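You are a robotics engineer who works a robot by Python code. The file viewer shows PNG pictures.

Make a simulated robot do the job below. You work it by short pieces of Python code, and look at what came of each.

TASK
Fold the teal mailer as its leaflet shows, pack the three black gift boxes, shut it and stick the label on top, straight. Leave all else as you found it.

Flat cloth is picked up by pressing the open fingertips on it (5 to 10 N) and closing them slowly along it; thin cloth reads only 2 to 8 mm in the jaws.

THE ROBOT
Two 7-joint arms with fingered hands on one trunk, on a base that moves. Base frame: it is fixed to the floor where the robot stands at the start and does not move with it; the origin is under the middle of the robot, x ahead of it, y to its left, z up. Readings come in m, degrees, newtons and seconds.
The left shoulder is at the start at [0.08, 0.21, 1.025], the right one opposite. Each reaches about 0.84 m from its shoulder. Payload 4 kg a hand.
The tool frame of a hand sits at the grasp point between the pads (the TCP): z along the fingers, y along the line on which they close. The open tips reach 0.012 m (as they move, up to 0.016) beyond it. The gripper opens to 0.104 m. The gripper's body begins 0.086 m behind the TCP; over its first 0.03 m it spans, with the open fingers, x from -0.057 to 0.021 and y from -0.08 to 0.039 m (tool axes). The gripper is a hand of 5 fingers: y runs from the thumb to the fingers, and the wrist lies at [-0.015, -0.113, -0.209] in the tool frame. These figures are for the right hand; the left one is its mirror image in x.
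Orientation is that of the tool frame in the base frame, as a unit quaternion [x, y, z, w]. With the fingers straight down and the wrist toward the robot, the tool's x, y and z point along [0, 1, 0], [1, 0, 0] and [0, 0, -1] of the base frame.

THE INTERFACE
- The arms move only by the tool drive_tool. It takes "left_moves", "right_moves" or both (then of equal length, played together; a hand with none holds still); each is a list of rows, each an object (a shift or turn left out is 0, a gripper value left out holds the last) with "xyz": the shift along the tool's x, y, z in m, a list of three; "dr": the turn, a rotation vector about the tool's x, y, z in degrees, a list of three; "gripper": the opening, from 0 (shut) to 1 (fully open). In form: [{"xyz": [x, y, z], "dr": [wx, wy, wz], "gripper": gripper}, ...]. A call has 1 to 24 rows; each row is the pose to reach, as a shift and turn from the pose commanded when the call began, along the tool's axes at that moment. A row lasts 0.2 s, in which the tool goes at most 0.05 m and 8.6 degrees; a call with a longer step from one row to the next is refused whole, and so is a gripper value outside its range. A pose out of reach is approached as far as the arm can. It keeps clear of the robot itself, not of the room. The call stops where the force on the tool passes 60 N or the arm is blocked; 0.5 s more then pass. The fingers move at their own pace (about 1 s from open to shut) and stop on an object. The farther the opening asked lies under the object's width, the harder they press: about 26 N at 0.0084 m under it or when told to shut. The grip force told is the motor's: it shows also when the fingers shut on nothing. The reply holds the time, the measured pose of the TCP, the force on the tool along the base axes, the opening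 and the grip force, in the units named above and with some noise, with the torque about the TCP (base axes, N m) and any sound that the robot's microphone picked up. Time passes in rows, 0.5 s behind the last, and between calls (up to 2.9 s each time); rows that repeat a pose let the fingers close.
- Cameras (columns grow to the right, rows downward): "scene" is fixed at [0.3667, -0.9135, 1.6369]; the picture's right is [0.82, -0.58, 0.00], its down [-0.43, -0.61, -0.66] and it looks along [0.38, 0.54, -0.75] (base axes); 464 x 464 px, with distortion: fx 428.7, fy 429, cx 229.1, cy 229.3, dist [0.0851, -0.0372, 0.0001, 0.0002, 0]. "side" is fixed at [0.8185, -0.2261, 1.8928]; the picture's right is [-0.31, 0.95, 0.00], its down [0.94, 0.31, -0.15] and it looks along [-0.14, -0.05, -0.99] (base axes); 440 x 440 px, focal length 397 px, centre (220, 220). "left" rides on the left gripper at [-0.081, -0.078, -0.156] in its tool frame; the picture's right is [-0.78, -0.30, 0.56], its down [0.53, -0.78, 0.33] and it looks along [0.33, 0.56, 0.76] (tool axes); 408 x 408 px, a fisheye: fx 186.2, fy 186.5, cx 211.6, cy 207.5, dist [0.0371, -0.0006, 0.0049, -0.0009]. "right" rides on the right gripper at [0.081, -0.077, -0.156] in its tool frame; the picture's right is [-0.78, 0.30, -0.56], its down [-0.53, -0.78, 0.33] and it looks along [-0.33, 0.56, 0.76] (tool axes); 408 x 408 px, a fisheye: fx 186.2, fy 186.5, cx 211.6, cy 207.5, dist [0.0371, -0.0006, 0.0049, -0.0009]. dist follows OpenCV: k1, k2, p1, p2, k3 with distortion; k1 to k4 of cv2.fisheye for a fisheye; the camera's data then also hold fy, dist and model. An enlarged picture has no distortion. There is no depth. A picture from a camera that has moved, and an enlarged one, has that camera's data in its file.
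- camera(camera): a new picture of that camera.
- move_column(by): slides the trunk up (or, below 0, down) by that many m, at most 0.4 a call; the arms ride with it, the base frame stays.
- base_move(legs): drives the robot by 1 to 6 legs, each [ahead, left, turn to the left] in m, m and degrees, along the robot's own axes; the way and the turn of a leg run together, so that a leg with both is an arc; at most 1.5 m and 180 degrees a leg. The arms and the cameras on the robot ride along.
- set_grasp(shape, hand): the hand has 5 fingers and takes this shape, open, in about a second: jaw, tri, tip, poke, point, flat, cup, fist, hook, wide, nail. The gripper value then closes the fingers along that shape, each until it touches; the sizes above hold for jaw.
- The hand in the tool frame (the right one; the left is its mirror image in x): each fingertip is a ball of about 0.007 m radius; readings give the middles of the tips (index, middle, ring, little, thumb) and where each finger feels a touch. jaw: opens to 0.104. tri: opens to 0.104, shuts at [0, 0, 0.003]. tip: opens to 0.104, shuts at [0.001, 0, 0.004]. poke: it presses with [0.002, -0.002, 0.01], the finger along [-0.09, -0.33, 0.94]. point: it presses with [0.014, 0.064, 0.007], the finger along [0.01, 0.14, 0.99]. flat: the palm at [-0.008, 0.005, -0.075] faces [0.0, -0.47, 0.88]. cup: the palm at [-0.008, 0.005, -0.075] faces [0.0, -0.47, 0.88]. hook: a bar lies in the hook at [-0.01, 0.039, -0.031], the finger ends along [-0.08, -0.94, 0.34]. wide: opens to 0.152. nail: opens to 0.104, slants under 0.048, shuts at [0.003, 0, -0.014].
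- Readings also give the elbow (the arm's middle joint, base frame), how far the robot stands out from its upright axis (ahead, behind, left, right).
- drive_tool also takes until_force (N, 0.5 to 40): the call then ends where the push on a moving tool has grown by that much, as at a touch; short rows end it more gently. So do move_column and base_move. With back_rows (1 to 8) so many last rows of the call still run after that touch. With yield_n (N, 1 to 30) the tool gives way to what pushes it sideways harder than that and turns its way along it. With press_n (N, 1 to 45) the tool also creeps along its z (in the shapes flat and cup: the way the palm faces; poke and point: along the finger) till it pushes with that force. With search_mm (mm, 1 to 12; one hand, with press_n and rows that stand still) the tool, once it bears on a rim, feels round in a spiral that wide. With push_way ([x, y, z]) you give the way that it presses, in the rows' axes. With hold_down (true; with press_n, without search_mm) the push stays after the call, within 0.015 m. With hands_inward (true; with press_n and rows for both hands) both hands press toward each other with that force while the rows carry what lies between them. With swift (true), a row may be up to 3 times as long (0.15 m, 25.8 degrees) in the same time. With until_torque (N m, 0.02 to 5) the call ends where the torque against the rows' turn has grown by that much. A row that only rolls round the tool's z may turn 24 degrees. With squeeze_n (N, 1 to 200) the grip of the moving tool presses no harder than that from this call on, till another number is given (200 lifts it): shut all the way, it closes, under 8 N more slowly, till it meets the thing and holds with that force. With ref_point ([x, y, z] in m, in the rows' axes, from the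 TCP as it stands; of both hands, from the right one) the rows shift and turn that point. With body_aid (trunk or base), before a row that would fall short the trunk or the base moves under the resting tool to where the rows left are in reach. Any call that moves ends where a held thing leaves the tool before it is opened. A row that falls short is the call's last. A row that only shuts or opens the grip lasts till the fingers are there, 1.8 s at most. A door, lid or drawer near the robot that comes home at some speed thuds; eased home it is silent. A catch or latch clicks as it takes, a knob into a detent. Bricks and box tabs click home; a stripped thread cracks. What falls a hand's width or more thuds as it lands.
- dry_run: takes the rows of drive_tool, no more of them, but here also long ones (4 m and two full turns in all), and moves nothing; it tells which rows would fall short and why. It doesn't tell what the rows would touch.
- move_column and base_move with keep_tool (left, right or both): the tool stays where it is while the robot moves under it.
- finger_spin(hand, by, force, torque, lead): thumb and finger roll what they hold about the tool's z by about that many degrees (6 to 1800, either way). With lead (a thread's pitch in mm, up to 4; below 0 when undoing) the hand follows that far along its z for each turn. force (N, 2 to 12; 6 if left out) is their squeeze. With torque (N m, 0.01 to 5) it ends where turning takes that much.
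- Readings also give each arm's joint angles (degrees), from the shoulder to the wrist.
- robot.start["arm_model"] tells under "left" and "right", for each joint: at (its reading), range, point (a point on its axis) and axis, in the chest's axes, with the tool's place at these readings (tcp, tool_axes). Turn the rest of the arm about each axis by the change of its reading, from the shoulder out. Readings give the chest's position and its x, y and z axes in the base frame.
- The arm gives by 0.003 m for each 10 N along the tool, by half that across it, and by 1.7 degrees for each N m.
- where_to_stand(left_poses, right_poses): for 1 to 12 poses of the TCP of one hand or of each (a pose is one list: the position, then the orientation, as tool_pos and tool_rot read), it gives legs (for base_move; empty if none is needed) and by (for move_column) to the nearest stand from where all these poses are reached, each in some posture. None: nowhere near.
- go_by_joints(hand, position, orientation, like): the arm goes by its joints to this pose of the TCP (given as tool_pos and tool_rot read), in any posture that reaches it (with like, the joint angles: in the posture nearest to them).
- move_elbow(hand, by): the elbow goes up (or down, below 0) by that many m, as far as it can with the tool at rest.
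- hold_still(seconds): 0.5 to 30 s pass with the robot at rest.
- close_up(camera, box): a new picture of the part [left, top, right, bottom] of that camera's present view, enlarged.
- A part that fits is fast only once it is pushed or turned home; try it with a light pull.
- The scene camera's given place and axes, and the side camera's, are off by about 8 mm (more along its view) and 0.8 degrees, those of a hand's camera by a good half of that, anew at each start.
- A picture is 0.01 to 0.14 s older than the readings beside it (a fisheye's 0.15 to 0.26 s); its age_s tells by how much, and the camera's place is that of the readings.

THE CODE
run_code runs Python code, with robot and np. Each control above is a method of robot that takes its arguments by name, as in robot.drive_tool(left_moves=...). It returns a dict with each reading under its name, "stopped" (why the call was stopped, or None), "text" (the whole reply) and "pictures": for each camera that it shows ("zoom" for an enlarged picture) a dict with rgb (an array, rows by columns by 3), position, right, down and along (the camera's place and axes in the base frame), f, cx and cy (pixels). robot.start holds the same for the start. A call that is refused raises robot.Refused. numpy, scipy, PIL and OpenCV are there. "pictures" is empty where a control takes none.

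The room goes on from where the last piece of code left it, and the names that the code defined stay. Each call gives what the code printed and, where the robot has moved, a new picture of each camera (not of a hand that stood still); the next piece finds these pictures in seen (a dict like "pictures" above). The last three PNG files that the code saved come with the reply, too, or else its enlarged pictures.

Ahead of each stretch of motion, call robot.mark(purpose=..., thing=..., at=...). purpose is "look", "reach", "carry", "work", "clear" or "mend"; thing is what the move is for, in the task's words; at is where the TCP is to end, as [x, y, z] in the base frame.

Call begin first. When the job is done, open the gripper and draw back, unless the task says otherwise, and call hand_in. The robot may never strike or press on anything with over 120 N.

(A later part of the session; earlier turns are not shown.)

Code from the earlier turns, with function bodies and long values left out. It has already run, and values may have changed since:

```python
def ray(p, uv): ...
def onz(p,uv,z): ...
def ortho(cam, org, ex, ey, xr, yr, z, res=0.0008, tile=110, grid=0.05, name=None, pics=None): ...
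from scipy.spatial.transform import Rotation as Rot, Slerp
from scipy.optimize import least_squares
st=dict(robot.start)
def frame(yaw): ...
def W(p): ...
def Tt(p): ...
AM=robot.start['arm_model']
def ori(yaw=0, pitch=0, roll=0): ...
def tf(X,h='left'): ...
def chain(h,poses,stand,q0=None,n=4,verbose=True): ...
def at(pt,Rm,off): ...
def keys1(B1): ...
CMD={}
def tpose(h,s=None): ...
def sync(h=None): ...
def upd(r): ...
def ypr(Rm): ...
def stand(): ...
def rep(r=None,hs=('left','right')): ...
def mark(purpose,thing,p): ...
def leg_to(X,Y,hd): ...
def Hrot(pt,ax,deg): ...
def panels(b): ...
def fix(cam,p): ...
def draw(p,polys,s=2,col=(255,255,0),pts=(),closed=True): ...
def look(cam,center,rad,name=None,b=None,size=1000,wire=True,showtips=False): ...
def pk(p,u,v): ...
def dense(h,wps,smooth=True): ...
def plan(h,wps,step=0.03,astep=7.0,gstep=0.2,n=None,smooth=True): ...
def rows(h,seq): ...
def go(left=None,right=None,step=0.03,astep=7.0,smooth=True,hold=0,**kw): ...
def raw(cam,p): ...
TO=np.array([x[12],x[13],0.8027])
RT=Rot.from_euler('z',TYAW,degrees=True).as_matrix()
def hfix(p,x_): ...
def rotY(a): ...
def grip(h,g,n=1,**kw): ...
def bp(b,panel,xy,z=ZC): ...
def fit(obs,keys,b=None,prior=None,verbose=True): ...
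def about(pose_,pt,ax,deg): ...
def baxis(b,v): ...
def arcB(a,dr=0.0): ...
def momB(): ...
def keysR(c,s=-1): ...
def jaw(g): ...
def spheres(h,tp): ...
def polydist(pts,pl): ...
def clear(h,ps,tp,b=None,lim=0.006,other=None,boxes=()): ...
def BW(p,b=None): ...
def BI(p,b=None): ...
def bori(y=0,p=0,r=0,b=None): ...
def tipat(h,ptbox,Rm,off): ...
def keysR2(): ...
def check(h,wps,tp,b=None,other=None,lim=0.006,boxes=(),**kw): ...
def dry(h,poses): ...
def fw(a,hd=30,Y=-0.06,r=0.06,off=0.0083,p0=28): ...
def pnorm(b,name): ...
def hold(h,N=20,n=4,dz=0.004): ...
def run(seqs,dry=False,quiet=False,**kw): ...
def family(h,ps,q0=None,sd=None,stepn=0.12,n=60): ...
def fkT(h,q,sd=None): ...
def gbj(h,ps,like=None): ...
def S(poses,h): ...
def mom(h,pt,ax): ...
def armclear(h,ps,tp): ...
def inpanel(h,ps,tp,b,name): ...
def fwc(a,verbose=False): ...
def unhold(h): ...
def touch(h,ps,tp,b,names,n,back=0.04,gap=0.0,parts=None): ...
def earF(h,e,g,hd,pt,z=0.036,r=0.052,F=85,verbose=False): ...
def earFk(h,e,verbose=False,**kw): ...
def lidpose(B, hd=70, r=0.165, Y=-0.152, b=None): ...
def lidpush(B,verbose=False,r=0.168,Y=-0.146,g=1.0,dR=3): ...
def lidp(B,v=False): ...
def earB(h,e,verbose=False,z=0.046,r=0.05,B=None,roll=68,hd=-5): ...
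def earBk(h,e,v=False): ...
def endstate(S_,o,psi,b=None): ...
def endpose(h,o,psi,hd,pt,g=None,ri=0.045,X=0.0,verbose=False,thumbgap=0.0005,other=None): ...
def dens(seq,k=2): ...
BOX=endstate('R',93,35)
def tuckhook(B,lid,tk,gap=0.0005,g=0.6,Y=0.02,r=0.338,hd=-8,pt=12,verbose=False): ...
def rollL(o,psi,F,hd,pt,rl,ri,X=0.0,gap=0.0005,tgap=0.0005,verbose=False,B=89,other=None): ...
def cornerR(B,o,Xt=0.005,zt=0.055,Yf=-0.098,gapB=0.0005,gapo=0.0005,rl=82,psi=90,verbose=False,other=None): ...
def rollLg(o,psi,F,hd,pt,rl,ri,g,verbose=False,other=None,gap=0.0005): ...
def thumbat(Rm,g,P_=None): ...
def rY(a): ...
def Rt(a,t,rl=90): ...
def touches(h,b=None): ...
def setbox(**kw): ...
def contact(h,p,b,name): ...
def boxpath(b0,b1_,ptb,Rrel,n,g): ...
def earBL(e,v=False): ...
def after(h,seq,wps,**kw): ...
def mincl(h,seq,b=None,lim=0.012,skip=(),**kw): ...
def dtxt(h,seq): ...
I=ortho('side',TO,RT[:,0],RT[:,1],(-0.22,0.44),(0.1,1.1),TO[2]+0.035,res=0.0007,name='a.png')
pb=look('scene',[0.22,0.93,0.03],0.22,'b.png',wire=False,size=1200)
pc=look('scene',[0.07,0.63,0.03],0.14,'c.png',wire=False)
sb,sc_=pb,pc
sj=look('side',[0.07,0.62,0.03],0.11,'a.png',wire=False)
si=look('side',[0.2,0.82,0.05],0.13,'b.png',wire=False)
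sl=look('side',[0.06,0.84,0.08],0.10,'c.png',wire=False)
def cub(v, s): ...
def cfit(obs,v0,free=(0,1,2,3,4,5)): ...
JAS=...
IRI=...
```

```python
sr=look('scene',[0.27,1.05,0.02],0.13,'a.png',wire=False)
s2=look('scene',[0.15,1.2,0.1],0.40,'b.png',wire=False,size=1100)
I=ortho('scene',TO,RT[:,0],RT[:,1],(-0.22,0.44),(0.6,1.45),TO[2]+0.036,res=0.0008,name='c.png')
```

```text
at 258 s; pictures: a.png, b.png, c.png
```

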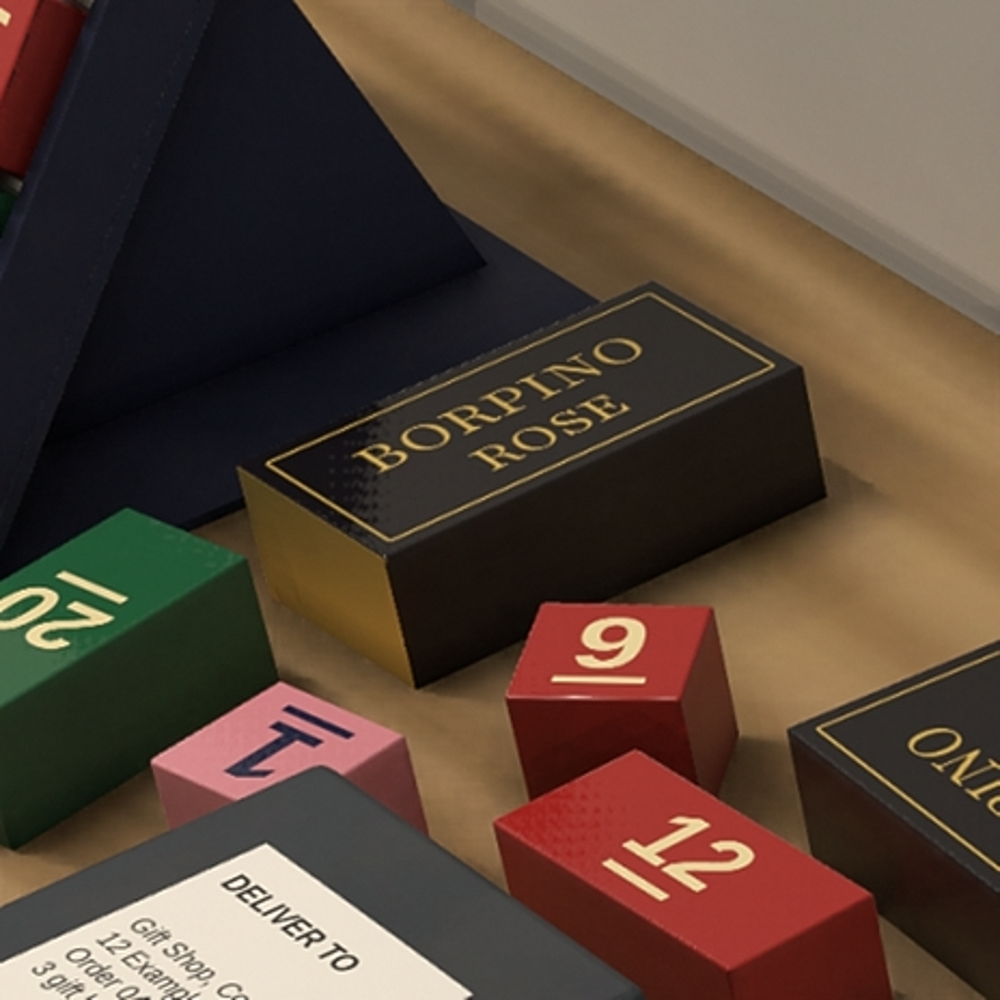

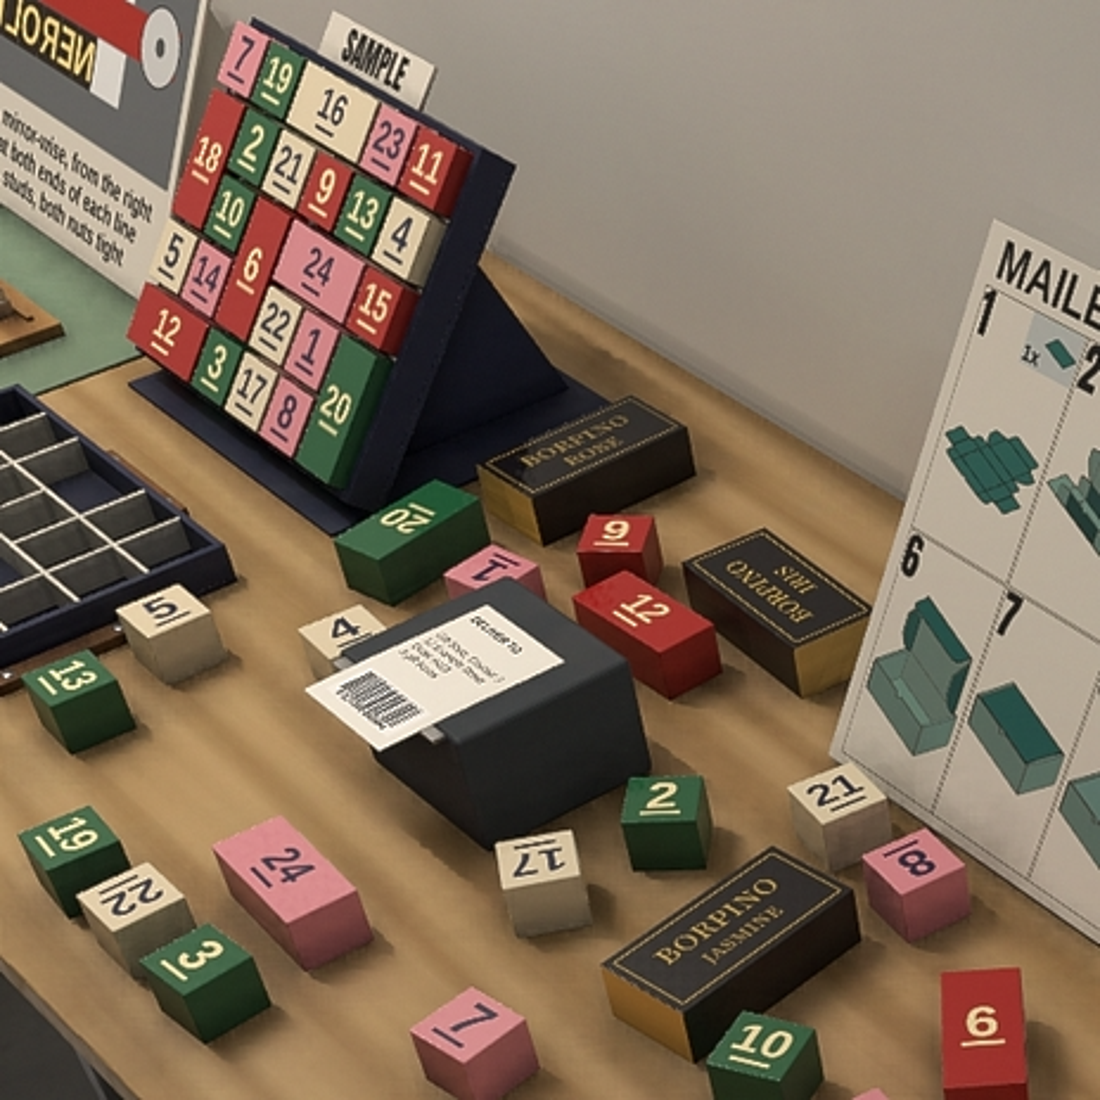

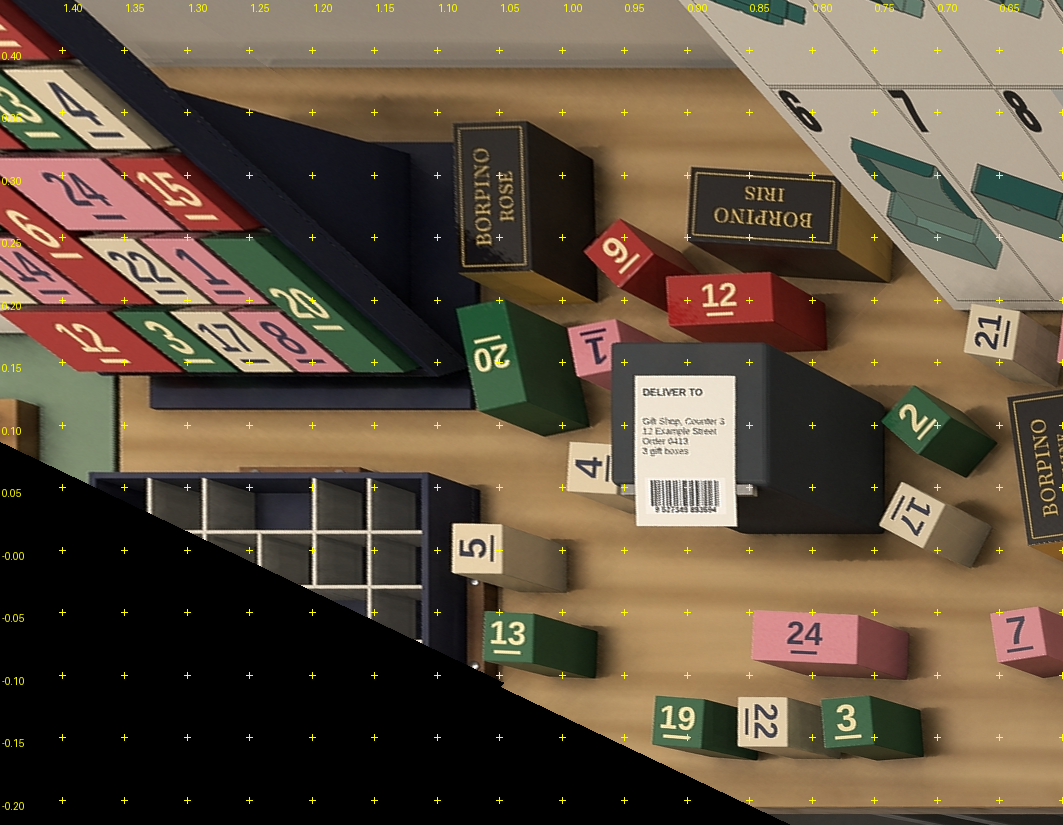

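```python
ROS=cfit([(sr,(237,467),(-1,1,1)),(sr,(384,557),(-1,-1,1)),(sr,(803,367),(1,-1,1)),(sr,(653,282),(1,1,1)),(sr,(416,688),(-1,-1,0)),(sr,(826,497),(1,-1,0))],[0.3,1.03,0,0.118,0.06,0.035])
R9=cfit([(sr,(539,602),(1,1,1)),(sr,(714,605),(1,-1,1)),(sr,(680,699),(-1,-1,1)),(sr,(504,698),(-1,1,1)),(sr,(739,735),(1,-1,0))],[0.23,0.95,-40,0.04,0.04,0.038])
R12=cfit([(sr,(493,823),(1,1,1)),(sr,(637,749),(1,-1,1)),(sr,(872,892),(-1,-1,1)),(sr,(728,971),(-1,1,1)),(si,(601,449),(-1,1,1)),(si,(956,490),(1,1,1)),(si,(952,659),(1,-1,1)),(si,(596,621),(-1,-1,1)),(si,(538,435),(-1,1,0)),(si,(532,599),(-1,-1,0))],[0.2,0.87,90,0.08,0.04,0.038])
def onT(p,uv,z): return Tt(onz(p,pk(p,*uv)[1],TO[2]+z))
def onY(p,uv,Y):
    o=Tt(p['position']); d=ray(p,pk(p,*uv)[1])@RT; return o+d*(Y-o[1])/d[1]
for n,uv,z in [('plate FR',(335,535),0.003),('plate FL',(128,384),0.003),('plate BR',(610,402),0.003),('frame foot back',(385,505),0.004),('strut foot',(568,388),0.004),('leaflet foot L',(830,753),0.0),('disp foot FR',(483,843),0),('disp foot BR',(652,764),0)]:
    print(n,np.round(onT(s2,uv,z),4))
Yd=onT(s2,(385,505),0.004)[1]
for uv in [(516,162),(478,143),(345,490),(335,490),(447,152),(482,268)]: print(uv,np.round(onY(s2,uv,Yd),4))
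Yl=onT(s2,(830,753),0.0)[1]; print('leaflet top L',np.round(onY(s2,(995,220),Yl),4))
print(st.get('stands_out') , [l for l in st['last']['text'].split('\n')])
```

```text
[0.2842 1.0587 1.8475 0.12   0.0588 0.0339] res [0.2 0.3 0.3 0.1 0.2 0.2]
[ 0.2398  0.9584 44.4935  0.0399  0.0399  0.0337] res [0.1 0.2 0.2 0.1 0.1]
[ 0.2042  0.8789 92.4697  0.0839  0.0393  0.0326] res [0.6 0.2 0.8 0.5 0.2 0.6 0.2 0.5 0.4 0.4]
plate FR [0.1371 1.1262 0.003 ]
plate FL [0.1352 1.3937 0.003 ]
plate BR [0.3566 1.145  0.003 ]
frame foot back [0.1777 1.1339 0.004 ]
strut foot [0.3461 1.179  0.004 ]
leaflet foot L [0.2213 0.7301 0.    ]
disp foot FR [0.0348 0.7973 0.    ]
disp foot BR [0.1426 0.7923 0.    ]
(516, 162) [0.3214 1.1339 0.1783]
(478, 143) [0.2994 1.1339 0.1963]
(345, 490) [0.1552 1.1339 0.0237]
(335, 490) [0.1489 1.1339 0.0263]
(447, 152) [0.2781 1.1339 0.1973]
(482, 268) [0.2825 1.1339 0.1245]
leaflet top L [0.3716 0.7301 0.2595]
None ['time: 258.1', 'left_tool_pos: [0.5575, -0.5983, 0.8367]', 'left_tool_rot: [0.968, 0.252, 0.003, -0.012]', 'left_force: [-6.2, 4.8, 30.6]', 'left_mean force: [-6.13, 4.28, 26.46]', 'left_ft_torque: [-0.06, -0.06, -0.04]', 'left_opening: 0.012', 'left_finger_force: 25.9', 'left_shape: jaw', 'left_fingertips: [[-0.0054, 0.0104, 0.0036], [0.0111, 0.0109, 0.0023], [0.0281, 0.0123, -0.0013], [0.0426, 0.0119, -0.0125], [-0.0001, -0.0077, 0.0014]]', 'left_touch: [[-0.0047, 0.0052, 0.003], [0.0112, 0.0065, 0.0008], [0.028, 0.0061, -0.0012], -, [-0.0003, -0.0026, 0.0005]]', 'left_joint angles: [-23.2, 36.9, 27.6, 80.9, 17.6, -101.4, -66.3]', 'left_elbow: [0.2637, -0.5802, 0.9116]', 'right_tool_pos: [0.6322, -0.7418, 0.8142]', 'right_tool_rot: [0.193, 0.981, 0.002, 0.008]', 'right_force: [2.8, 0.0, 21.8]', 'right_mean force: [1.92, -0.72, 20.45]', 'right_still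 pressing with: 22', 'right_ft_torque: [-0.18, 0.15, -0.04]', 'right_opening: 0.057', 'right_finger_force: 0.9', 'right_shape: jaw', 'right_fingertips: [[0.0048, 0.0368, 0.0038], [-0.0117, 0.0351, 0.0031], [-0.0271, 0.0363, -0.0003], [-0.0424, 0.0384, -0.0121], [-0.0017, -0.0364, 0.0017]]', 'right_touch: [[0.0086, 0.0393, 0.0124], -, -, -, [0.0013, -0.0402, 0.0108]]', 'right_joint angles: [7.1, 36.6, -15.5, 72.9, 37.1, -82.4, -47.2]', 'right_elbow: [0.3402, -0.9408, 0.9065]', "left joints allow a turn about the tool's z of: [130.0, -220.0]", 'trunk travel left (down, up): [-0.536, 0.304]', 'robot x, y, heading: [0.0653, -0.7517, 9.5]', 'stands out: [0.634, 0.27, 0.295, 0.289]', 'chest position: [0.0569, -0.7516, 1.1609]', 'chest axes: [[0.9859, 0.1672, 0.0033], [-0.1672, 0.9859, -0.0005], [-0.0034, -0.0001, 1.0]]', 'heard: click, click']
at 258 s; pictures: none, as the robot has not moved
```

```python
def Rz(a): return Rot.from_euler('z',a,degrees=True).as_matrix()
def Ry(a): return Rot.from_euler('y',a,degrees=True).as_matrix()
def cb(v): return (np.array([v[0],v[1],v[5]/2]),Rz(v[2]),np.array([v[3],v[4],v[5]])/2)
OB={'r9':cb(R9),'r12':cb(R12),'g10':cb([0.028,0.526,27,.04,.04,.034]),'r6':cb([0.113,0.461,52,.084,.04,.034]),'p8':cb([0.17,0.584,-8,.04,.04,.034]),'c21':cb([0.177,0.658,-8,.04,.04,.034]),
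 'g2':cb([0.107,0.719,42,.04,.04,.034]),'c17':cb([0.031,0.721,-28,.04,.04,.034]),'g20':cb([0.157,1.055,15,.084,.04,.034]),'p1':cb([0.163,0.975,10,.04,.04,.034]),'c4':cb([0.067,0.98,0,.04,.04,.034]),
 'p24':cb([-0.068,0.81,88,.084,.04,.034]),'p7':cb([-0.065,0.639,10,.04,.04,.034]),'c16':cb([-0.097,0.472,65,.084,.04,.034]),'p14':cb([0.027,0.447,-8,.04,.04,.034]),'r18':cb([0.063,0.344,-17,.084,.04,.034]),
 'r15':cb([0.135,0.248,-22,.04,.04,.034]),'r11':cb([0.156,0.353,-20,.04,.04,.034]),'g3':cb([-0.136,0.775,3,.04,.04,.034]),'c22':cb([-0.136,0.843,0,.04,.04,.034]),'g19':cb([-0.136,0.908,0,.04,.04,.034]),
 'disp':cb([0.088,0.847,0,.112,.112,.073]),
 'leaflet':(np.array([0.297,0.515,0.13]),Ry(30),np.array([0.004,0.217,0.152])),
 'display':(np.array([0.228,1.262,0.108]),Ry(40),np.array([0.028,0.131,0.118])),
 'strut':(np.array([0.29,1.26,0.05]),np.eye(3),np.array([0.06,0.085,0.05])),
 'wall':(np.array([0.47,0.5,0.5]),np.eye(3),np.array([0.05,2,1])),
 'table':(np.array([0.113,0.86,-0.0125]),np.eye(3),np.array([0.307,1.14,0.0125]))}
def obst(h,ps,tp,lim=0.012,skip=(),extra={}):
    nm,c,r=spheres(h,tp); c=ps[0]+c@ps[1].T; out={}
    for k_,(cen,Rb,half) in {**OB,**extra}.items():
        if k_ in skip: continue
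        q=np.abs((c-cen)@Rb)-half; d=np.linalg.norm(np.maximum(q,0),axis=1)+np.minimum(q.max(1),0)-r
        if d.min()<lim: out[k_]=(nm[d.argmin()],round(float(d.min())*1000))
    return out
def gfor(w): return w/0.104
def gpose(h,v,yaw,pitch,roll,zt,along=0.0,w=0.0595):
    # thumb ball centre at height zt, pinch centred across the gift box
    Rm=ori(yaw,pitch,roll); mir=np.array([1 if h=='right' else -1,1,1]); yd=Rz(yaw)@[1,0,0]; ld=Rz(v[2])@[1,0,0]
    lo,hi=0.3,1
    for _ in range(20):
        g=(lo+hi)/2; T_=(jaw(g)*mir)@Rm.T
        if (T_[0]-T_[4])@yd>w+0.014: hi=g
        else: lo=g
    mid=(T_[0]+T_[4])/2; p=np.array([v[0],v[1],0])+ld*along-yd*(mid@yd)-ld*(T_[4]@ld); p[2]=zt-T_[4][2]
    return (p,Rm),g,np.round(p[2]+T_[:,2],4)
BF=dict(BOX,x=-0.09,y=0.10,yaw=0)
def place_pose(ps,v,XY,dyaw,dz=0.0015,b=None):
    b=b or BF; Rr=Rz(dyaw); c=BW([XY[0],XY[1],0],b); return (c+Rr@(ps[0]-np.array([v[0],v[1],0]))+[0,0,dz],Rr@ps[1])
for pitch in (-8,-12,-16):
  for roll in (10,):
    ps,g,zs=gpose('left',JAS,JAS[2]-90,pitch,roll,0.027,-0.004); pp=place_pose(ps,JAS,(0.011,0.0657),-JAS[2])
    print('J',pitch,roll,'g %.2f'%g,zs,obst('left',ps,jaw(g+0.2)),clear('left',pp,jaw(g),BF,0.008),clear('left',pp,jaw(g+0.06),BF,0.003))
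for pitch in (-8,-12):
  for roll in (-15,-25):
    ps,g,zs=gpose('right',ROS,ROS[2]+90,pitch,roll,0.026,-0.004); pp=place_pose(ps,ROS,(0.011,-0.0657),-ROS[2])
    print('R',pitch,roll,'g %.2f'%g,zs,obst('right',ps,jaw(g+0.2),0.03),clear('right',pp,jaw(g),BF,0.008),clear('right',pp,jaw(g+0.06),BF,0.003))
for roll in (0,8):
    ps,g,zs=gpose('left',IRI,IRI[2]-90,0,roll,0.027,-0.004); pp=place_pose(ps,IRI,(0.011,0),-IRI[2],0.014)
    print('I',roll,'g %.2f'%g,zs,obst('left',ps,jaw(g+0.16),0.03),clear('left',pp,jaw(g+0.1),BF,0.012))
print(stand(), AM['left']['range'])
```

```text
J -8 10 g 0.57 [0.0148 0.0172 0.0238 0.0421 0.027 ] {'table': ('idxT', 6)} {'idxT:base': 7, 'thb2:eFL': 7, 'thb2:eBL': 7, 'thb1:sL': 6, 'thb1:iL': 6, 'thb2:iL': 3, 'thbT:iL': 6} {'thb2:iL': 1, 'thbT:iL': 3}
J -12 10 g 0.58 [0.0096 0.012  0.0185 0.0367 0.027 ] {'table': ('idxT', 0)} {'idx2:base': 6, 'idxT:base': 2, 'midT:base': 4, 'thb2:eBL': 8, 'thb2:iL': 4, 'thbT:iL': 6, 'idx2:table': 8, 'idxT:table': 4, 'midT:table': 6} {'idxT:base': 1, 'thb2:iL': 2, 'thbT:iL': 3, 'idxT:table': 3}
J -16 10 g 0.59 [0.0042 0.0066 0.013  0.0311 0.027 ] {'g10': ('idx1', 11), 'table': ('idxT', -6)} {'idx2:base': 1, 'idxT:base': -3, 'mid2:base': 3, 'midT:base': -1, 'rngT:base': 5, 'thb2:iL': 5, 'thbT:iL': 6, 'idx2:table': 2, 'idxT:table': -2, 'mid2:table': 4, 'midT:table': 1, 'rngT:table': 7} {'idx2:base': 0, 'idxT:base': -4, 'mid2:base': 2, 'midT:base': -2, 'thb2:iL': 2, 'thbT:iL': 3, 'idx2:table': 1, 'idxT:table': -3, 'midT:table': 0}
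R -8 -15 g 0.57 [0.0135 0.0173 0.0253 0.0446 0.026 ] {'display': ('idx1', 20), 'table': ('idxT', 5)} {'idxT:base': 6, 'thb2:eFR': 6, 'thb2:eBR': 7, 'thb1:sR': 7, 'thb1:iR': 6, 'thb2:iR': 3, 'thbT:iR': 6, 'idxT:table': 7} {'thb2:iR': 1, 'thbT:iR': 3}
R -8 -25 g 0.57 [0.0132 0.0199 0.0303 0.0511 0.026 ] {'display': ('mid1', 18), 'table': ('idxT', 5)} {'idxT:base': 6, 'thb2:eFR': 6, 'thb2:eBR': 7, 'thb1:sR': 8, 'thb1:iR': 6, 'thb2:iR': 3, 'thbT:iR': 6, 'idxT:table': 7} {'thb2:iR': 1, 'thbT:iR': 3}
R -12 -15 g 0.58 [0.0084 0.0122 0.0201 0.0393 0.026 ] {'display': ('idx1', 19), 'table': ('idxT', -1)} {'idx2:base': 5, 'idxT:base': 1, 'midT:base': 5, 'thb2:eBR': 8, 'thb2:iR': 4, 'thbT:iR': 6, 'idx2:table': 6, 'idxT:table': 2, 'midT:table': 6} {'idxT:base': 0, 'thb2:iR': 2, 'thbT:iR': 3, 'idxT:table': 2}
R -12 -25 g 0.58 [0.0084 0.015  0.0254 0.0462 0.026 ] {'display': ('mid1', 17), 'table': ('idxT', -1)} {'idx2:base': 4, 'idxT:base': 1, 'midT:base': 8, 'thb2:eFR': 8, 'thb2:eBR': 8, 'thb2:iR': 4, 'thbT:iR': 6, 'idx2:table': 6, 'idxT:table': 2} {'idxT:base': 0, 'thb2:iR': 2, 'thbT:iR': 3, 'idxT:table': 2}
I 0 g 0.56 [0.026  0.0254 0.0294 0.0454 0.027 ] {'r12': ('thb2', -4), 'table': ('midT', 18)} {'lit1:lid': 9, 'palm:lid': 4, 'wrist:lid': 2, 'wrist:tuck': -5, 'wrist:dL': 6}
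I 8 g 0.56 [0.0252 0.027  0.0332 0.0511 0.027 ] {'r12': ('thb2', -4), 'table': ('idxT', 18)} {}
(np.float64(-0.6760238767361493), np.float64(-0.0508448480604073), np.float64(-0.4048081856208654), 1.1609) [[-107.0, 107.0], [-66.0, 124.0], [-147.0, 147.0], [2.0, 147.0], [-164.0, 164.0], [-115.0, 115.0], [-172.0, 172.0]]
at 258 s; pictures: none, as the robot has not moved
```

```python
for pitch in (-6,-9):
  for roll in (20,30,40):
    ps,g,zs=gpose('left',ROS,ROS[2]-90,pitch,roll,0.026,-0.012); pp=place_pose(ps,ROS,(0.011,0.0647),-ROS[2])
    print('R',pitch,roll,'g %.2f'%g,zs,obst('left',ps,jaw(g+0.16),0.03,skip=['table']),clear('left',pp,jaw(g),BF,0.005),clear('left',pp,jaw(g+0.06),BF,0.003))
for pitch in (-6,):
  for roll in (-8,-15):
   for al in (-0.01,-0.018):
    ps,g,zs=gpose('right',IRI,IRI[2]-90,pitch,roll,0.026,al); pp=place_pose(ps,IRI,(0.011,-0.0647),180-IRI[2])
    print('I',pitch,roll,al,'g %.2f'%g,zs,obst('right',ps,jaw(g+0.12),0.03,skip=['table']),clear('right',pp,jaw(g),BF,0.008))
```

```text
R -6 20 g 0.57 [0.0157 0.021  0.0303 0.0505 0.026 ] {'r9': ('idx2', 18), 'display': ('wrist', -10)} {'thb2:iL': 3} {'thb2:iL': 1}
R -6 30 g 0.57 [0.0154 0.0235 0.0351 0.0564 0.026 ] {'r9': ('idx1', 15), 'display': ('wrist', -2)} {'thb2:iL': 3} {'thb2:iL': 1}
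R -6 40 g 0.57 [0.0155 0.026  0.0396 0.0614 0.026 ] {'r9': ('idx1', 10), 'display': ('wrist', 5)} {'thb1:F': 0, 'palm:F': 0, 'thb2:iL': 3} {'thb1:F': 0, 'palm:F': 0, 'thb2:iL': 1}
R -9 20 g 0.57 [0.0121 0.0173 0.0266 0.0467 0.026 ] {'r9': ('idx1', 16), 'display': ('wrist', -2)} {'idxT:base': 5, 'thb2:iL': 4} {'thb2:iL': 2}
R -9 30 g 0.57 [0.012  0.0201 0.0316 0.0529 0.026 ] {'r9': ('idx1', 12), 'display': ('wrist', 4)} {'idxT:base': 5, 'thb2:iL': 4} {'thb2:iL': 2}
R -9 40 g 0.57 [0.0124 0.0229 0.0365 0.0584 0.026 ] {'r9': ('idx1', 9), 'display': ('wrist', 10)} {'idxT:base': 5, 'thb1:F': -1, 'palm:F': 0, 'thb2:iL': 4} {'thb1:F': -1, 'palm:F': 0, 'thb2:iL': 2}
I -6 -8 -0.01 g 0.57 [0.0165 0.0183 0.0245 0.0424 0.026 ] {'r12': ('thb2', -1)} {'lit2:B': 6, 'litT:B': 7, 'lit1:lid': 8, 'palm:lid': 5, 'thb2:eBR': 6, 'thb1:sR': 5, 'thb2:sR': 8, 'thb1:iR': 5, 'thb2:iR': 3, 'thbT:iR': 7}
I -6 -8 -0.018 g 0.57 [0.0165 0.0183 0.0245 0.0424 0.026 ] {'r12': ('thb2', 2)} {'lit1:B': 0, 'lit2:B': -2, 'litT:B': -1, 'lit1:lid': 0, 'lit2:lid': 1, 'palm:lid': -3, 'thb2:eBR': 6, 'thb1:sR': 5, 'thb2:sR': 8, 'thb1:iR': 5, 'thb2:iR': 3, 'thbT:iR': 7}
I -6 -15 -0.01 g 0.57 [0.016  0.0199 0.0279 0.0472 0.026 ] {'r12': ('thb2', -1)} {'thb2:eBR': 6, 'thb1:sR': 6, 'thb1:iR': 5, 'thb2:iR': 3, 'thbT:iR': 7}
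I -6 -15 -0.018 g 0.57 [0.016  0.0199 0.0279 0.0472 0.026 ] {'r12': ('thb2', 1)} {'lit2:B': 1, 'litT:B': 1, 'lit1:lid': 7, 'lit2:lid': 6, 'thb2:eBR': 6, 'thb1:sR': 6, 'thb1:iR': 5, 'thb2:iR': 3, 'thbT:iR': 7}
at 258 s; pictures: none, as the robot has not moved
```

```python
psJ,gJ,_=gpose('left',JAS,JAS[2]-90,-7,10,0.026,-0.004); ppJ=place_pose(psJ,JAS,(0.011,0.0645),-JAS[2])
psR,gR,_=gpose('right',ROS,ROS[2]+90,-7,-20,0.026,-0.004); ppR=place_pose(psR,ROS,(0.011,-0.0645),-ROS[2])
psI,gI,_=gpose('left',IRI,IRI[2]-90,0,5,0.026,-0.017); ppI=place_pose(psI,IRI,(0.011,0),-IRI[2],0.015)
up=lambda ps,dz:(ps[0]+np.array([0,0,dz]),ps[1])
for S1 in [(-0.52,0.18,0,1.16),(-0.52,0.18,0,1.25),(-0.54,0.2,0,1.16)]:
    print(S1); chain('left',[up(psJ,0.1),psJ,up(ppJ,0.1),ppJ,ppI],S1); chain('right',[up(ppR,0.1),ppR],S1)
for S2 in [(-0.50,0.62,0,1.16),(-0.50,0.62,0,1.08),(-0.48,0.62,-10,1.16)]:
    print(S2); chain('left',[up(psI,0.1),psI],S2,q0=[7,18,12,88,60,-80,-60])
for S3 in [(-0.50,1.15,15,1.16),(-0.48,1.15,15,1.08),(-0.48,1.12,20,1.16)]:
    print(S3); chain('right',[up(psR,0.1),psR],S3)
ps_=look('scene',[-0.15,1.0,-0.45],0.55,'a.png',wire=False)
```

```text
(-0.52, 0.18, 0, 1.16)
left [0.066 0.608 0.124] q [  27.   71.   16.   36.   17. -110. -112.] err 0.0000 elbow [-0.19  0.52  0.24] margin 5
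left [0.066 0.608 0.024] q [  30.   64.    9.   30.   23.  -98. -116.] err 0.0000 elbow [-0.21  0.52  0.21] margin 17
left [-0.083  0.164  0.125] q [ -10.   40.  -17.   98.   36. -109.  -47.] err 0.0000 elbow [-0.26  0.37  0.12] margin 6
left [-0.083  0.164  0.025] q [ -1.  29. -29.  94.  35. -93. -53.] err 0.0000 elbow [-0.31  0.4   0.09] margin 22
left [-0.096  0.099  0.043] q [ -3.  35. -35.  89.  45. -87. -44.] err 0.0000 elbow [-0.28  0.4   0.1 ] margin 28
right [-0.082  0.036  0.125] q [  32.   34.  -33.  113.   52. -109.  -63.] err 0.0000 elbow [-0.31 -0.12  0.1 ] margin 6
right [-0.082  0.036  0.025] q [ 47.  21. -51. 108.  44. -94. -76.] err 0.0000 elbow [-0.39 -0.11  0.07] margin 21
(-0.52, 0.18, 0, 1.25)
left [0.066 0.608 0.124] q [  27.   65.   19.   31.   14. -100. -118.] err 0.0000 elbow [-0.2   0.51  0.3 ] margin 15
left [0.066 0.608 0.024] q [  31.   65.   16.   10.   17.  -82. -125.] err 0.0000 elbow [-0.21  0.52  0.3 ] margin 8
left [-0.083  0.164  0.125] q [ -23.   27.    0.   95.   24. -100.  -61.] err 0.0000 elbow [-0.33  0.35  0.17] margin 15
left [-0.083  0.164  0.025] q [-20.  19.  -3.  85.  25. -83. -68.] err 0.0000 elbow [-0.37  0.37  0.16] margin 32
left [-0.096  0.099  0.043] q [-23.  23.  -6.  80.  32. -81. -61.] err 0.0000 elbow [-0.35  0.35  0.16] margin 34
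right [-0.082  0.036  0.125] q [  27.   17.  -26.  108.   38. -100.  -81.] err 0.0000 elbow [-0.38 -0.07  0.16] margin 15
right [-0.082  0.036  0.025] q [ 31.   7. -29.  98.  34. -85. -94.] err 0.0000 elbow [-0.43 -0.05  0.15] margin 30
(-0.54, 0.2, 0, 1.16)
left [0.066 0.608 0.124] q [  25.   73.   17.   32.   16. -107. -110.] err 0.0000 elbow [-0.2   0.53  0.25] margin 8
left [0.066 0.608 0.024] q [  27.   66.   12.   25.   21.  -95. -115.] err 0.0000 elbow [-0.22  0.53  0.22] margin 20
left [-0.083  0.164  0.125] q [ -17.   43.  -10.   91.   31. -108.  -50.] err 0.0000 elbow [-0.28  0.36  0.12] margin 7
left [-0.083  0.164  0.025] q [-10.  32. -20.  87.  31. -92. -55.] err 0.0000 elbow [-0.32  0.39  0.09] margin 23
left [-0.096  0.099  0.043] q [-12.  37. -25.  82.  41. -87. -47.] err 0.0000 elbow [-0.3   0.39  0.11] margin 28
right [-0.082  0.036  0.125] q [  33.   37.  -33.  108.   54. -108.  -66.] err 0.0000 elbow [-0.33 -0.11  0.11] margin 7
right [-0.082  0.036  0.025] q [ 48.  26. -51. 103.  48. -92. -77.] err 0.0000 elbow [-0.39 -0.11  0.08] margin 23
(-0.5, 0.62, 0, 1.16)
left [0.276 0.825 0.128] q [ -0.  78.   0.  20.  -3. -61.  -4.] err 0.0000 elbow [-0.13  0.83  0.28] margin 18
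left [0.276 0.825 0.028] q [ -0.  75.   0.   7.  -3. -45.  -3.] err 0.0000 elbow [-0.14  0.83  0.26] margin 5
(-0.5, 0.62, 0, 1.08)
left [0.276 0.825 0.128] q [ -0.  87.  -2.  17.  -1. -67.  -4.] err 0.0000 elbow [-0.12  0.83  0.24] margin 15
left [0.276 0.825 0.028] q [ -0.  77.  -2.  19.  -1. -58.  -4.] err 0.0000 elbow [-0.13  0.83  0.19] margin 17
(-0.48, 0.62, -10, 1.16)
left [0.276 0.825 0.128] q [ 10.  63.   4.  49.  -4. -75.  -8.] err 0.0000 elbow [-0.11  0.81  0.21] margin 40
left [0.276 0.825 0.028] q [ 10.  55.   5.  44.  -4. -62.  -8.] err 0.0000 elbow [-0.13  0.81  0.17] margin 42
(-0.5, 1.15, 15, 1.16)
right [0.281 1.059 0.124] q [ 16.  82. -14.  11.  46. -76. -99.] err 0.0000 elbow [-0.08  0.96  0.3 ] margin 9
right [0.281 1.059 0.024] q [  14.   81.  -12.    2.   48.  -62. -111.] err 0.0890 elbow [-0.08  0.97  0.29] margin 0
(-0.48, 1.15, 15, 1.08)
right [0.281 1.059 0.124] q [ 19.  83. -16.  26.  47. -88. -89.] err 0.0000 elbow [-0.06  0.95  0.22] margin 24
right [0.281 1.059 0.024] q [ 19.  73. -20.  27.  49. -79. -93.] err 0.0000 elbow [-0.07  0.94  0.17] margin 25
(-0.48, 1.12, 20, 1.16)
right [0.281 1.059 0.124] q [ 23.  70. -16.  36.  44. -84. -88.] err 0.0000 elbow [-0.06  0.93  0.24] margin 31
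right [0.281 1.059 0.024] q [ 23.  64. -19.  29.  47. -72. -95.] err 0.0000 elbow [-0.07  0.93  0.21] margin 27
at 258 s; pictures: a.png
```

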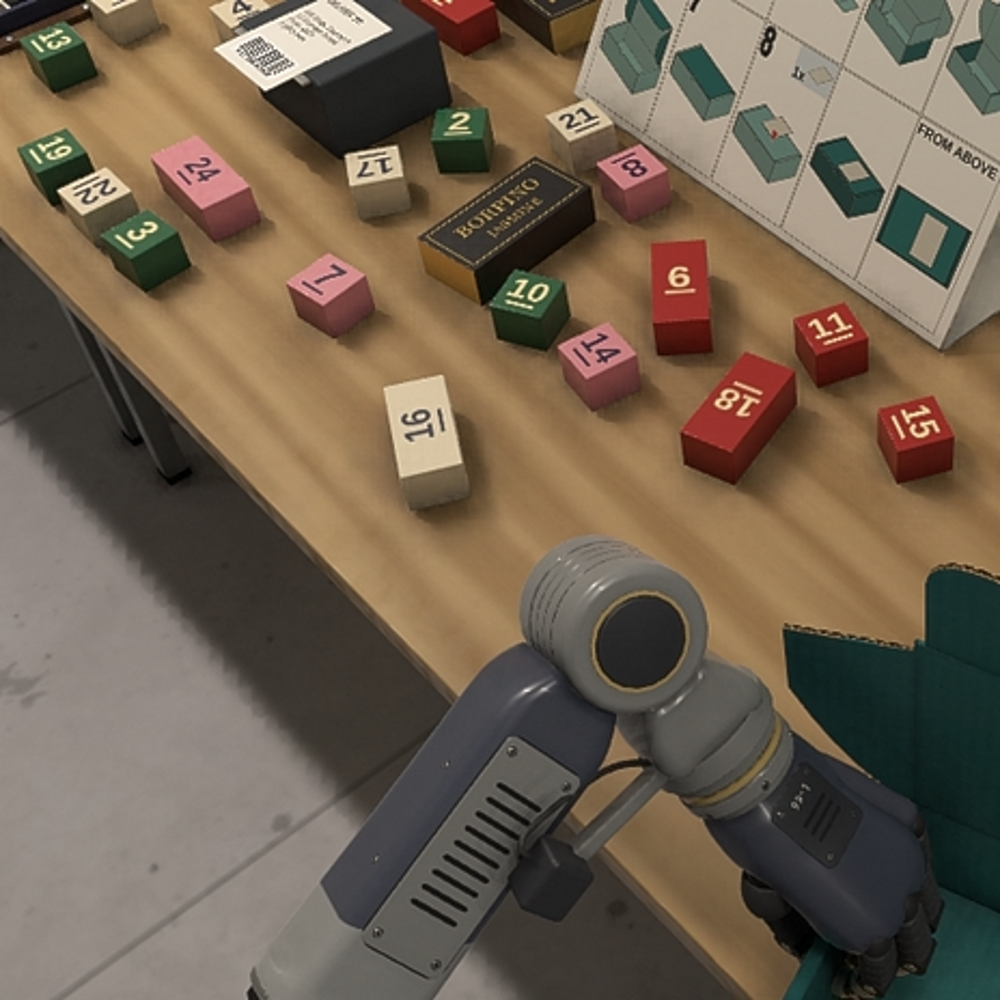

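```python
print('leg',np.round(Tt(onz(ps_,pk(ps_,175,480)[1],0.0)),3),np.round(Tt(onz(ps_,pk(ps_,133,442)[1],0.0)),3))
pl_,Rl_=unhold('left'); pr_,Rr_=unhold('right')
def fromS(p,Rm,S):  # pose given at stand S -> same pose relative to the robot at the present stand
    s=stand(); A=Rz(s[2]-S[2]); return (A@(np.array(p)-[S[0],S[1],0])+[s[0],s[1],0],A@Rm)
S1=(-0.52,0.22,0,1.16)
rdyR=fromS([-0.17,-0.04,0.15],ori(70,-3,-22),S1)
Rl0=bori(-90,0,0); pl0=pl_+[0,0,0.0035]
ptb=BI(pl0); print(ptb)
sR1=plan('right',[(pr_+[0,0,0.01],Rr_,0.55),(pr_+[-0.005,0,0.115],ori(60,0,-8),0.6)],step=0.03)
sR2=after('right',sR1,[(pr_+[-0.06,-0.04,0.14],ori(63,-1,-14),0.65),(rdyR[0],rdyR[1],0.7)],step=0.022)
sL1=[(pl0,Rl0,0.0)]*len(sR1)
sL2=boxpath(BOX,BF,ptb,ori(-90,0,0),14,0.0)
sR2+= [sR2[-1]]*(len(sL2)-len(sR2))
print(len(sR1),len(sR2))
for i,(a_,b_) in enumerate(zip(sR1+sR2,[BOX]*len(sR1)+[dict(BOX,**{k:BOX[k]+(BF[k]-BOX[k])*(0.5-0.5*np.cos(np.pi*(j+1)/14)) for k in('x','y','yaw')}) for j in range(14)])):
    c=clear('right',a_[:2],jaw(a_[2]),b_,0.01)
    if c: print(i,c)
run({'left':sL1+sL2,'right':sR1+sR2},dry=True)
```

```text
leg [-0.056  1.379 -0.803] [-0.062  1.478 -0.803]
[-0.004   0.1199  0.0375]
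5 14
19 rows; dry: ['every row is in reach']
at 258 s; pictures: scene, side
```

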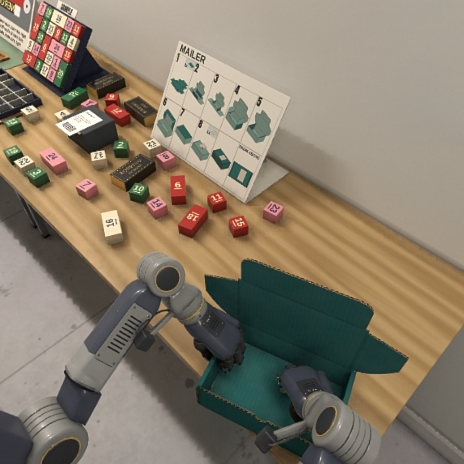

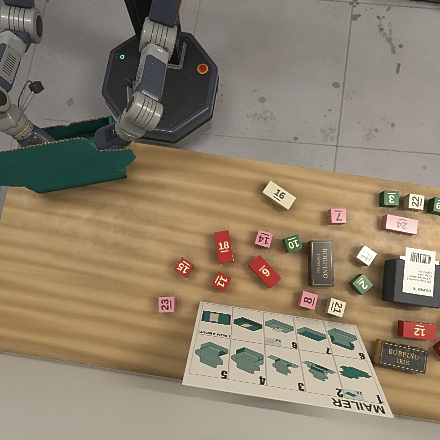

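```python
mark('clear','mailer base',sR1[-1][0])
r=run({'left':sL1,'right':sR1})
if not r.get('failed'):
    mark('carry','teal mailer',sL2[-1][0])
    r=run({'left':sL2,'right':sR2})
print(r.get('heard'))
pa=look('side',[-0.07,0.1,0.08],0.22,'a.png',b=BF)
pb=look('scene',[-0.07,0.1,0.1],0.24,'b.png',b=BF)
```

```text
!! off right [ 0.0011 -0.0018 -0.0057] 0.8
t 260.3 stopped: None ['left_touch: [[-0.0036, 0.0071, 0.0032], [0.0109, 0.0071, 0.0031], [0.0265, 0.0057, -0.0009], [0.0421, 0.0049, -0.012], [-0.0005, -0.0021, 0.001]]', "left joints allow a turn about the tool's z of: [130.0, -160.0]", "right joints allow a turn about the tool's z of: [220.0, -110.0]"]
   left [-0.1629  0.0145  0.0364] [-70.7  -0.6  -0.7] F [0.4 1.2 0. ] open 0.0105 ff 26.2 q [-23, 37, 28, 82, 19, -103, -66]
   right [-0.1197 -0.1404  0.1208] [60.  -0.1 -7.2] F [0.5 0.1 0.3] open 0.0627 ff 0.1 q [7, 45, -16, 86, 36, -96, -40]
t 263.7 stopped: None ['left_touch: [[-0.0069, 0.0064, 0.0034], [0.0107, 0.0063, 0.0017], [0.0271, 0.0056, -0.0014], [0.0412, 0.0057, -0.0128], [-0.0014, -0.003, 0.0006]]', "left joints allow a turn about the tool's z of: [30.0, -230.0]", "right joints allow a turn about the tool's z of: [30.0, -200.0]"]
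   left [-0.0962  0.2213  0.0401] [-89.9  -0.3   0. ] F [ 0.1 -0.4  0.9] open 0.0103 ff 26.5 q [12, 61, 21, 38, 17, -110, -106]
   right [-0.3272 -0.3112  0.1526] [ 69.5  -3.2 -21.7] F [-0.3 -0.5  0.9] open 0.0724 ff 0.1 q [68, 30, -37, 131, 66, -116, -58]
None
at 264 s; pictures: scene, right, left, side, a.png, b.png
```

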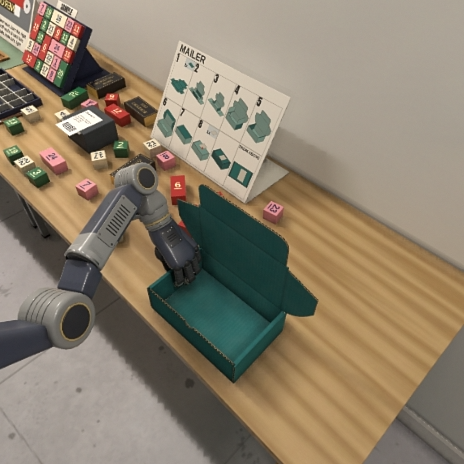

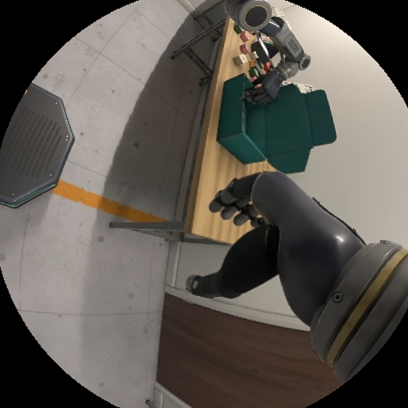

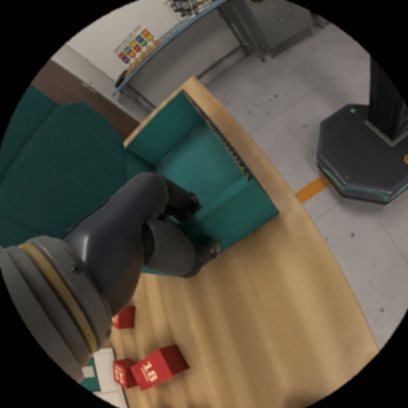

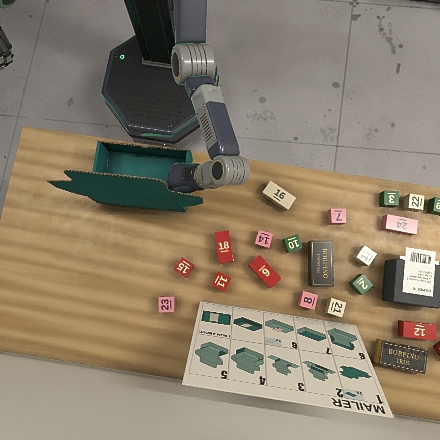

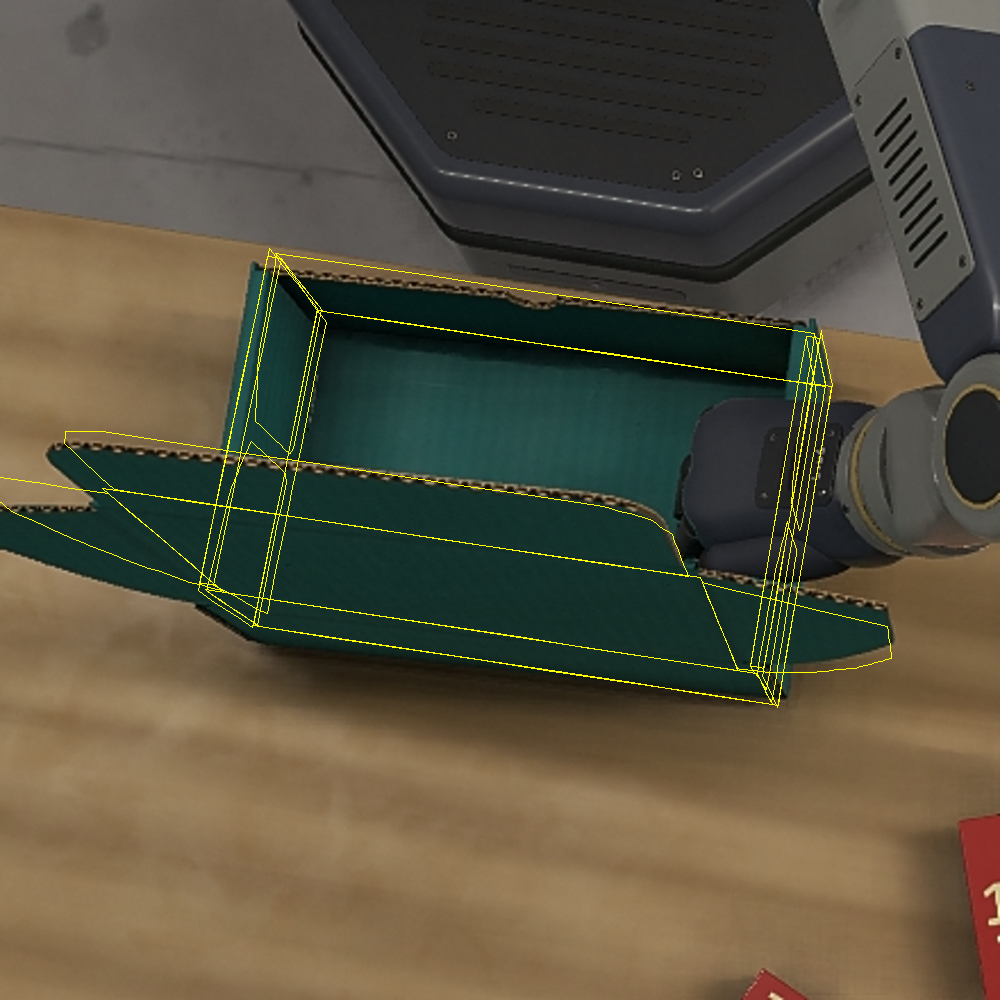

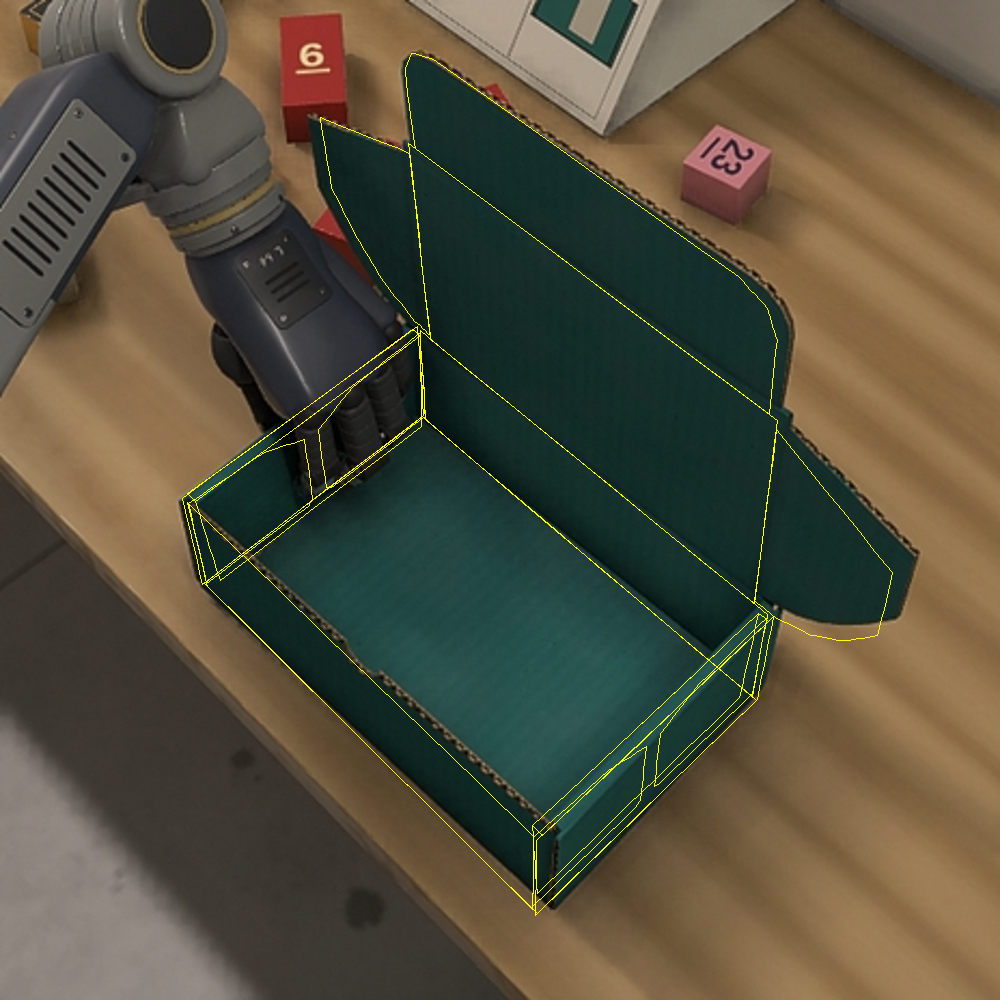

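```python
sync(); pl_,Rl_=CMD['left']
mark('clear','teal mailer',pl_+[0,0,0.07])
r=run({'left':[(pl_+[0,0,-0.002],Rl_,0.1),(pl_+[0,0,-0.002],Rl_,0.22)]})
r=upd(robot.move_column(by=0.07)); sync(); rep(r)
S1=(-0.51,0.22,0,1.23)
pre=fromS(psJ[0]+[-0.012,0.022,0.09],psJ[1],S1)
seq=plan('left',[(CMD['left'][0]+[-0.003,0.05,0.012],ori(-87,-2,4),0.4),(pre[0],pre[1],gJ+0.2)],step=0.03)
print(pre[0]); print(dtxt('left',seq))
for i,a_ in enumerate(seq):
    c=clear('left',a_[:2],jaw(a_[2]),BF,0.012)
    if c: print(i,c)
s0=np.array(stand()[:2])
for t in np.linspace(0,1,11):
    d=np.r_[(np.array(S1[:2])-s0)*t,0]; print(round(t,1),clear('left',(pre[0]+d,pre[1]),jaw(0.8),BF,0.03),clear('right',(CMD['right'][0]+d,CMD['right'][1]),jaw(0.7),BF,0.03))
```

```text
t 264.7 stopped: None ["left joints allow a turn about the tool's z of: [20.0, -230.0]"]
   left [-0.0959  0.2214  0.0387] [-89.9  -0.4  -0.1] F [-0.2 -0.3  0.5] open 0.0234 ff 0.1 q [12, 61, 21, 38, 17, -110, -106]
t 266.1 stopped: None []
   left [-0.0964  0.2221  0.107 ] [-89.9  -0.4  -0.1] F [-0.1  0.1  0. ] open 0.0252 ff 0.1 q [12, 61, 22, 38, 16, -110, -107]
   right [-0.3272 -0.3118  0.2217] [ 69.5  -3.2 -21.7] F [ 0.1 -0.  -0.1] open 0.0724 ff 0.1 q [70, 30, -38, 131, 66, -115, -58]
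[-0.1096  0.3552  0.1139]
every row is in reach
0.0 {} {}
0.1 {} {}
0.2 {} {}
0.3 {} {}
0.4 {} {}
0.5 {} {}
0.6 {} {}
0.7 {} {}
0.8 {} {}
0.9 {} {}
1.0 {} {}
at 266 s; pictures: scene, right, left, side
```

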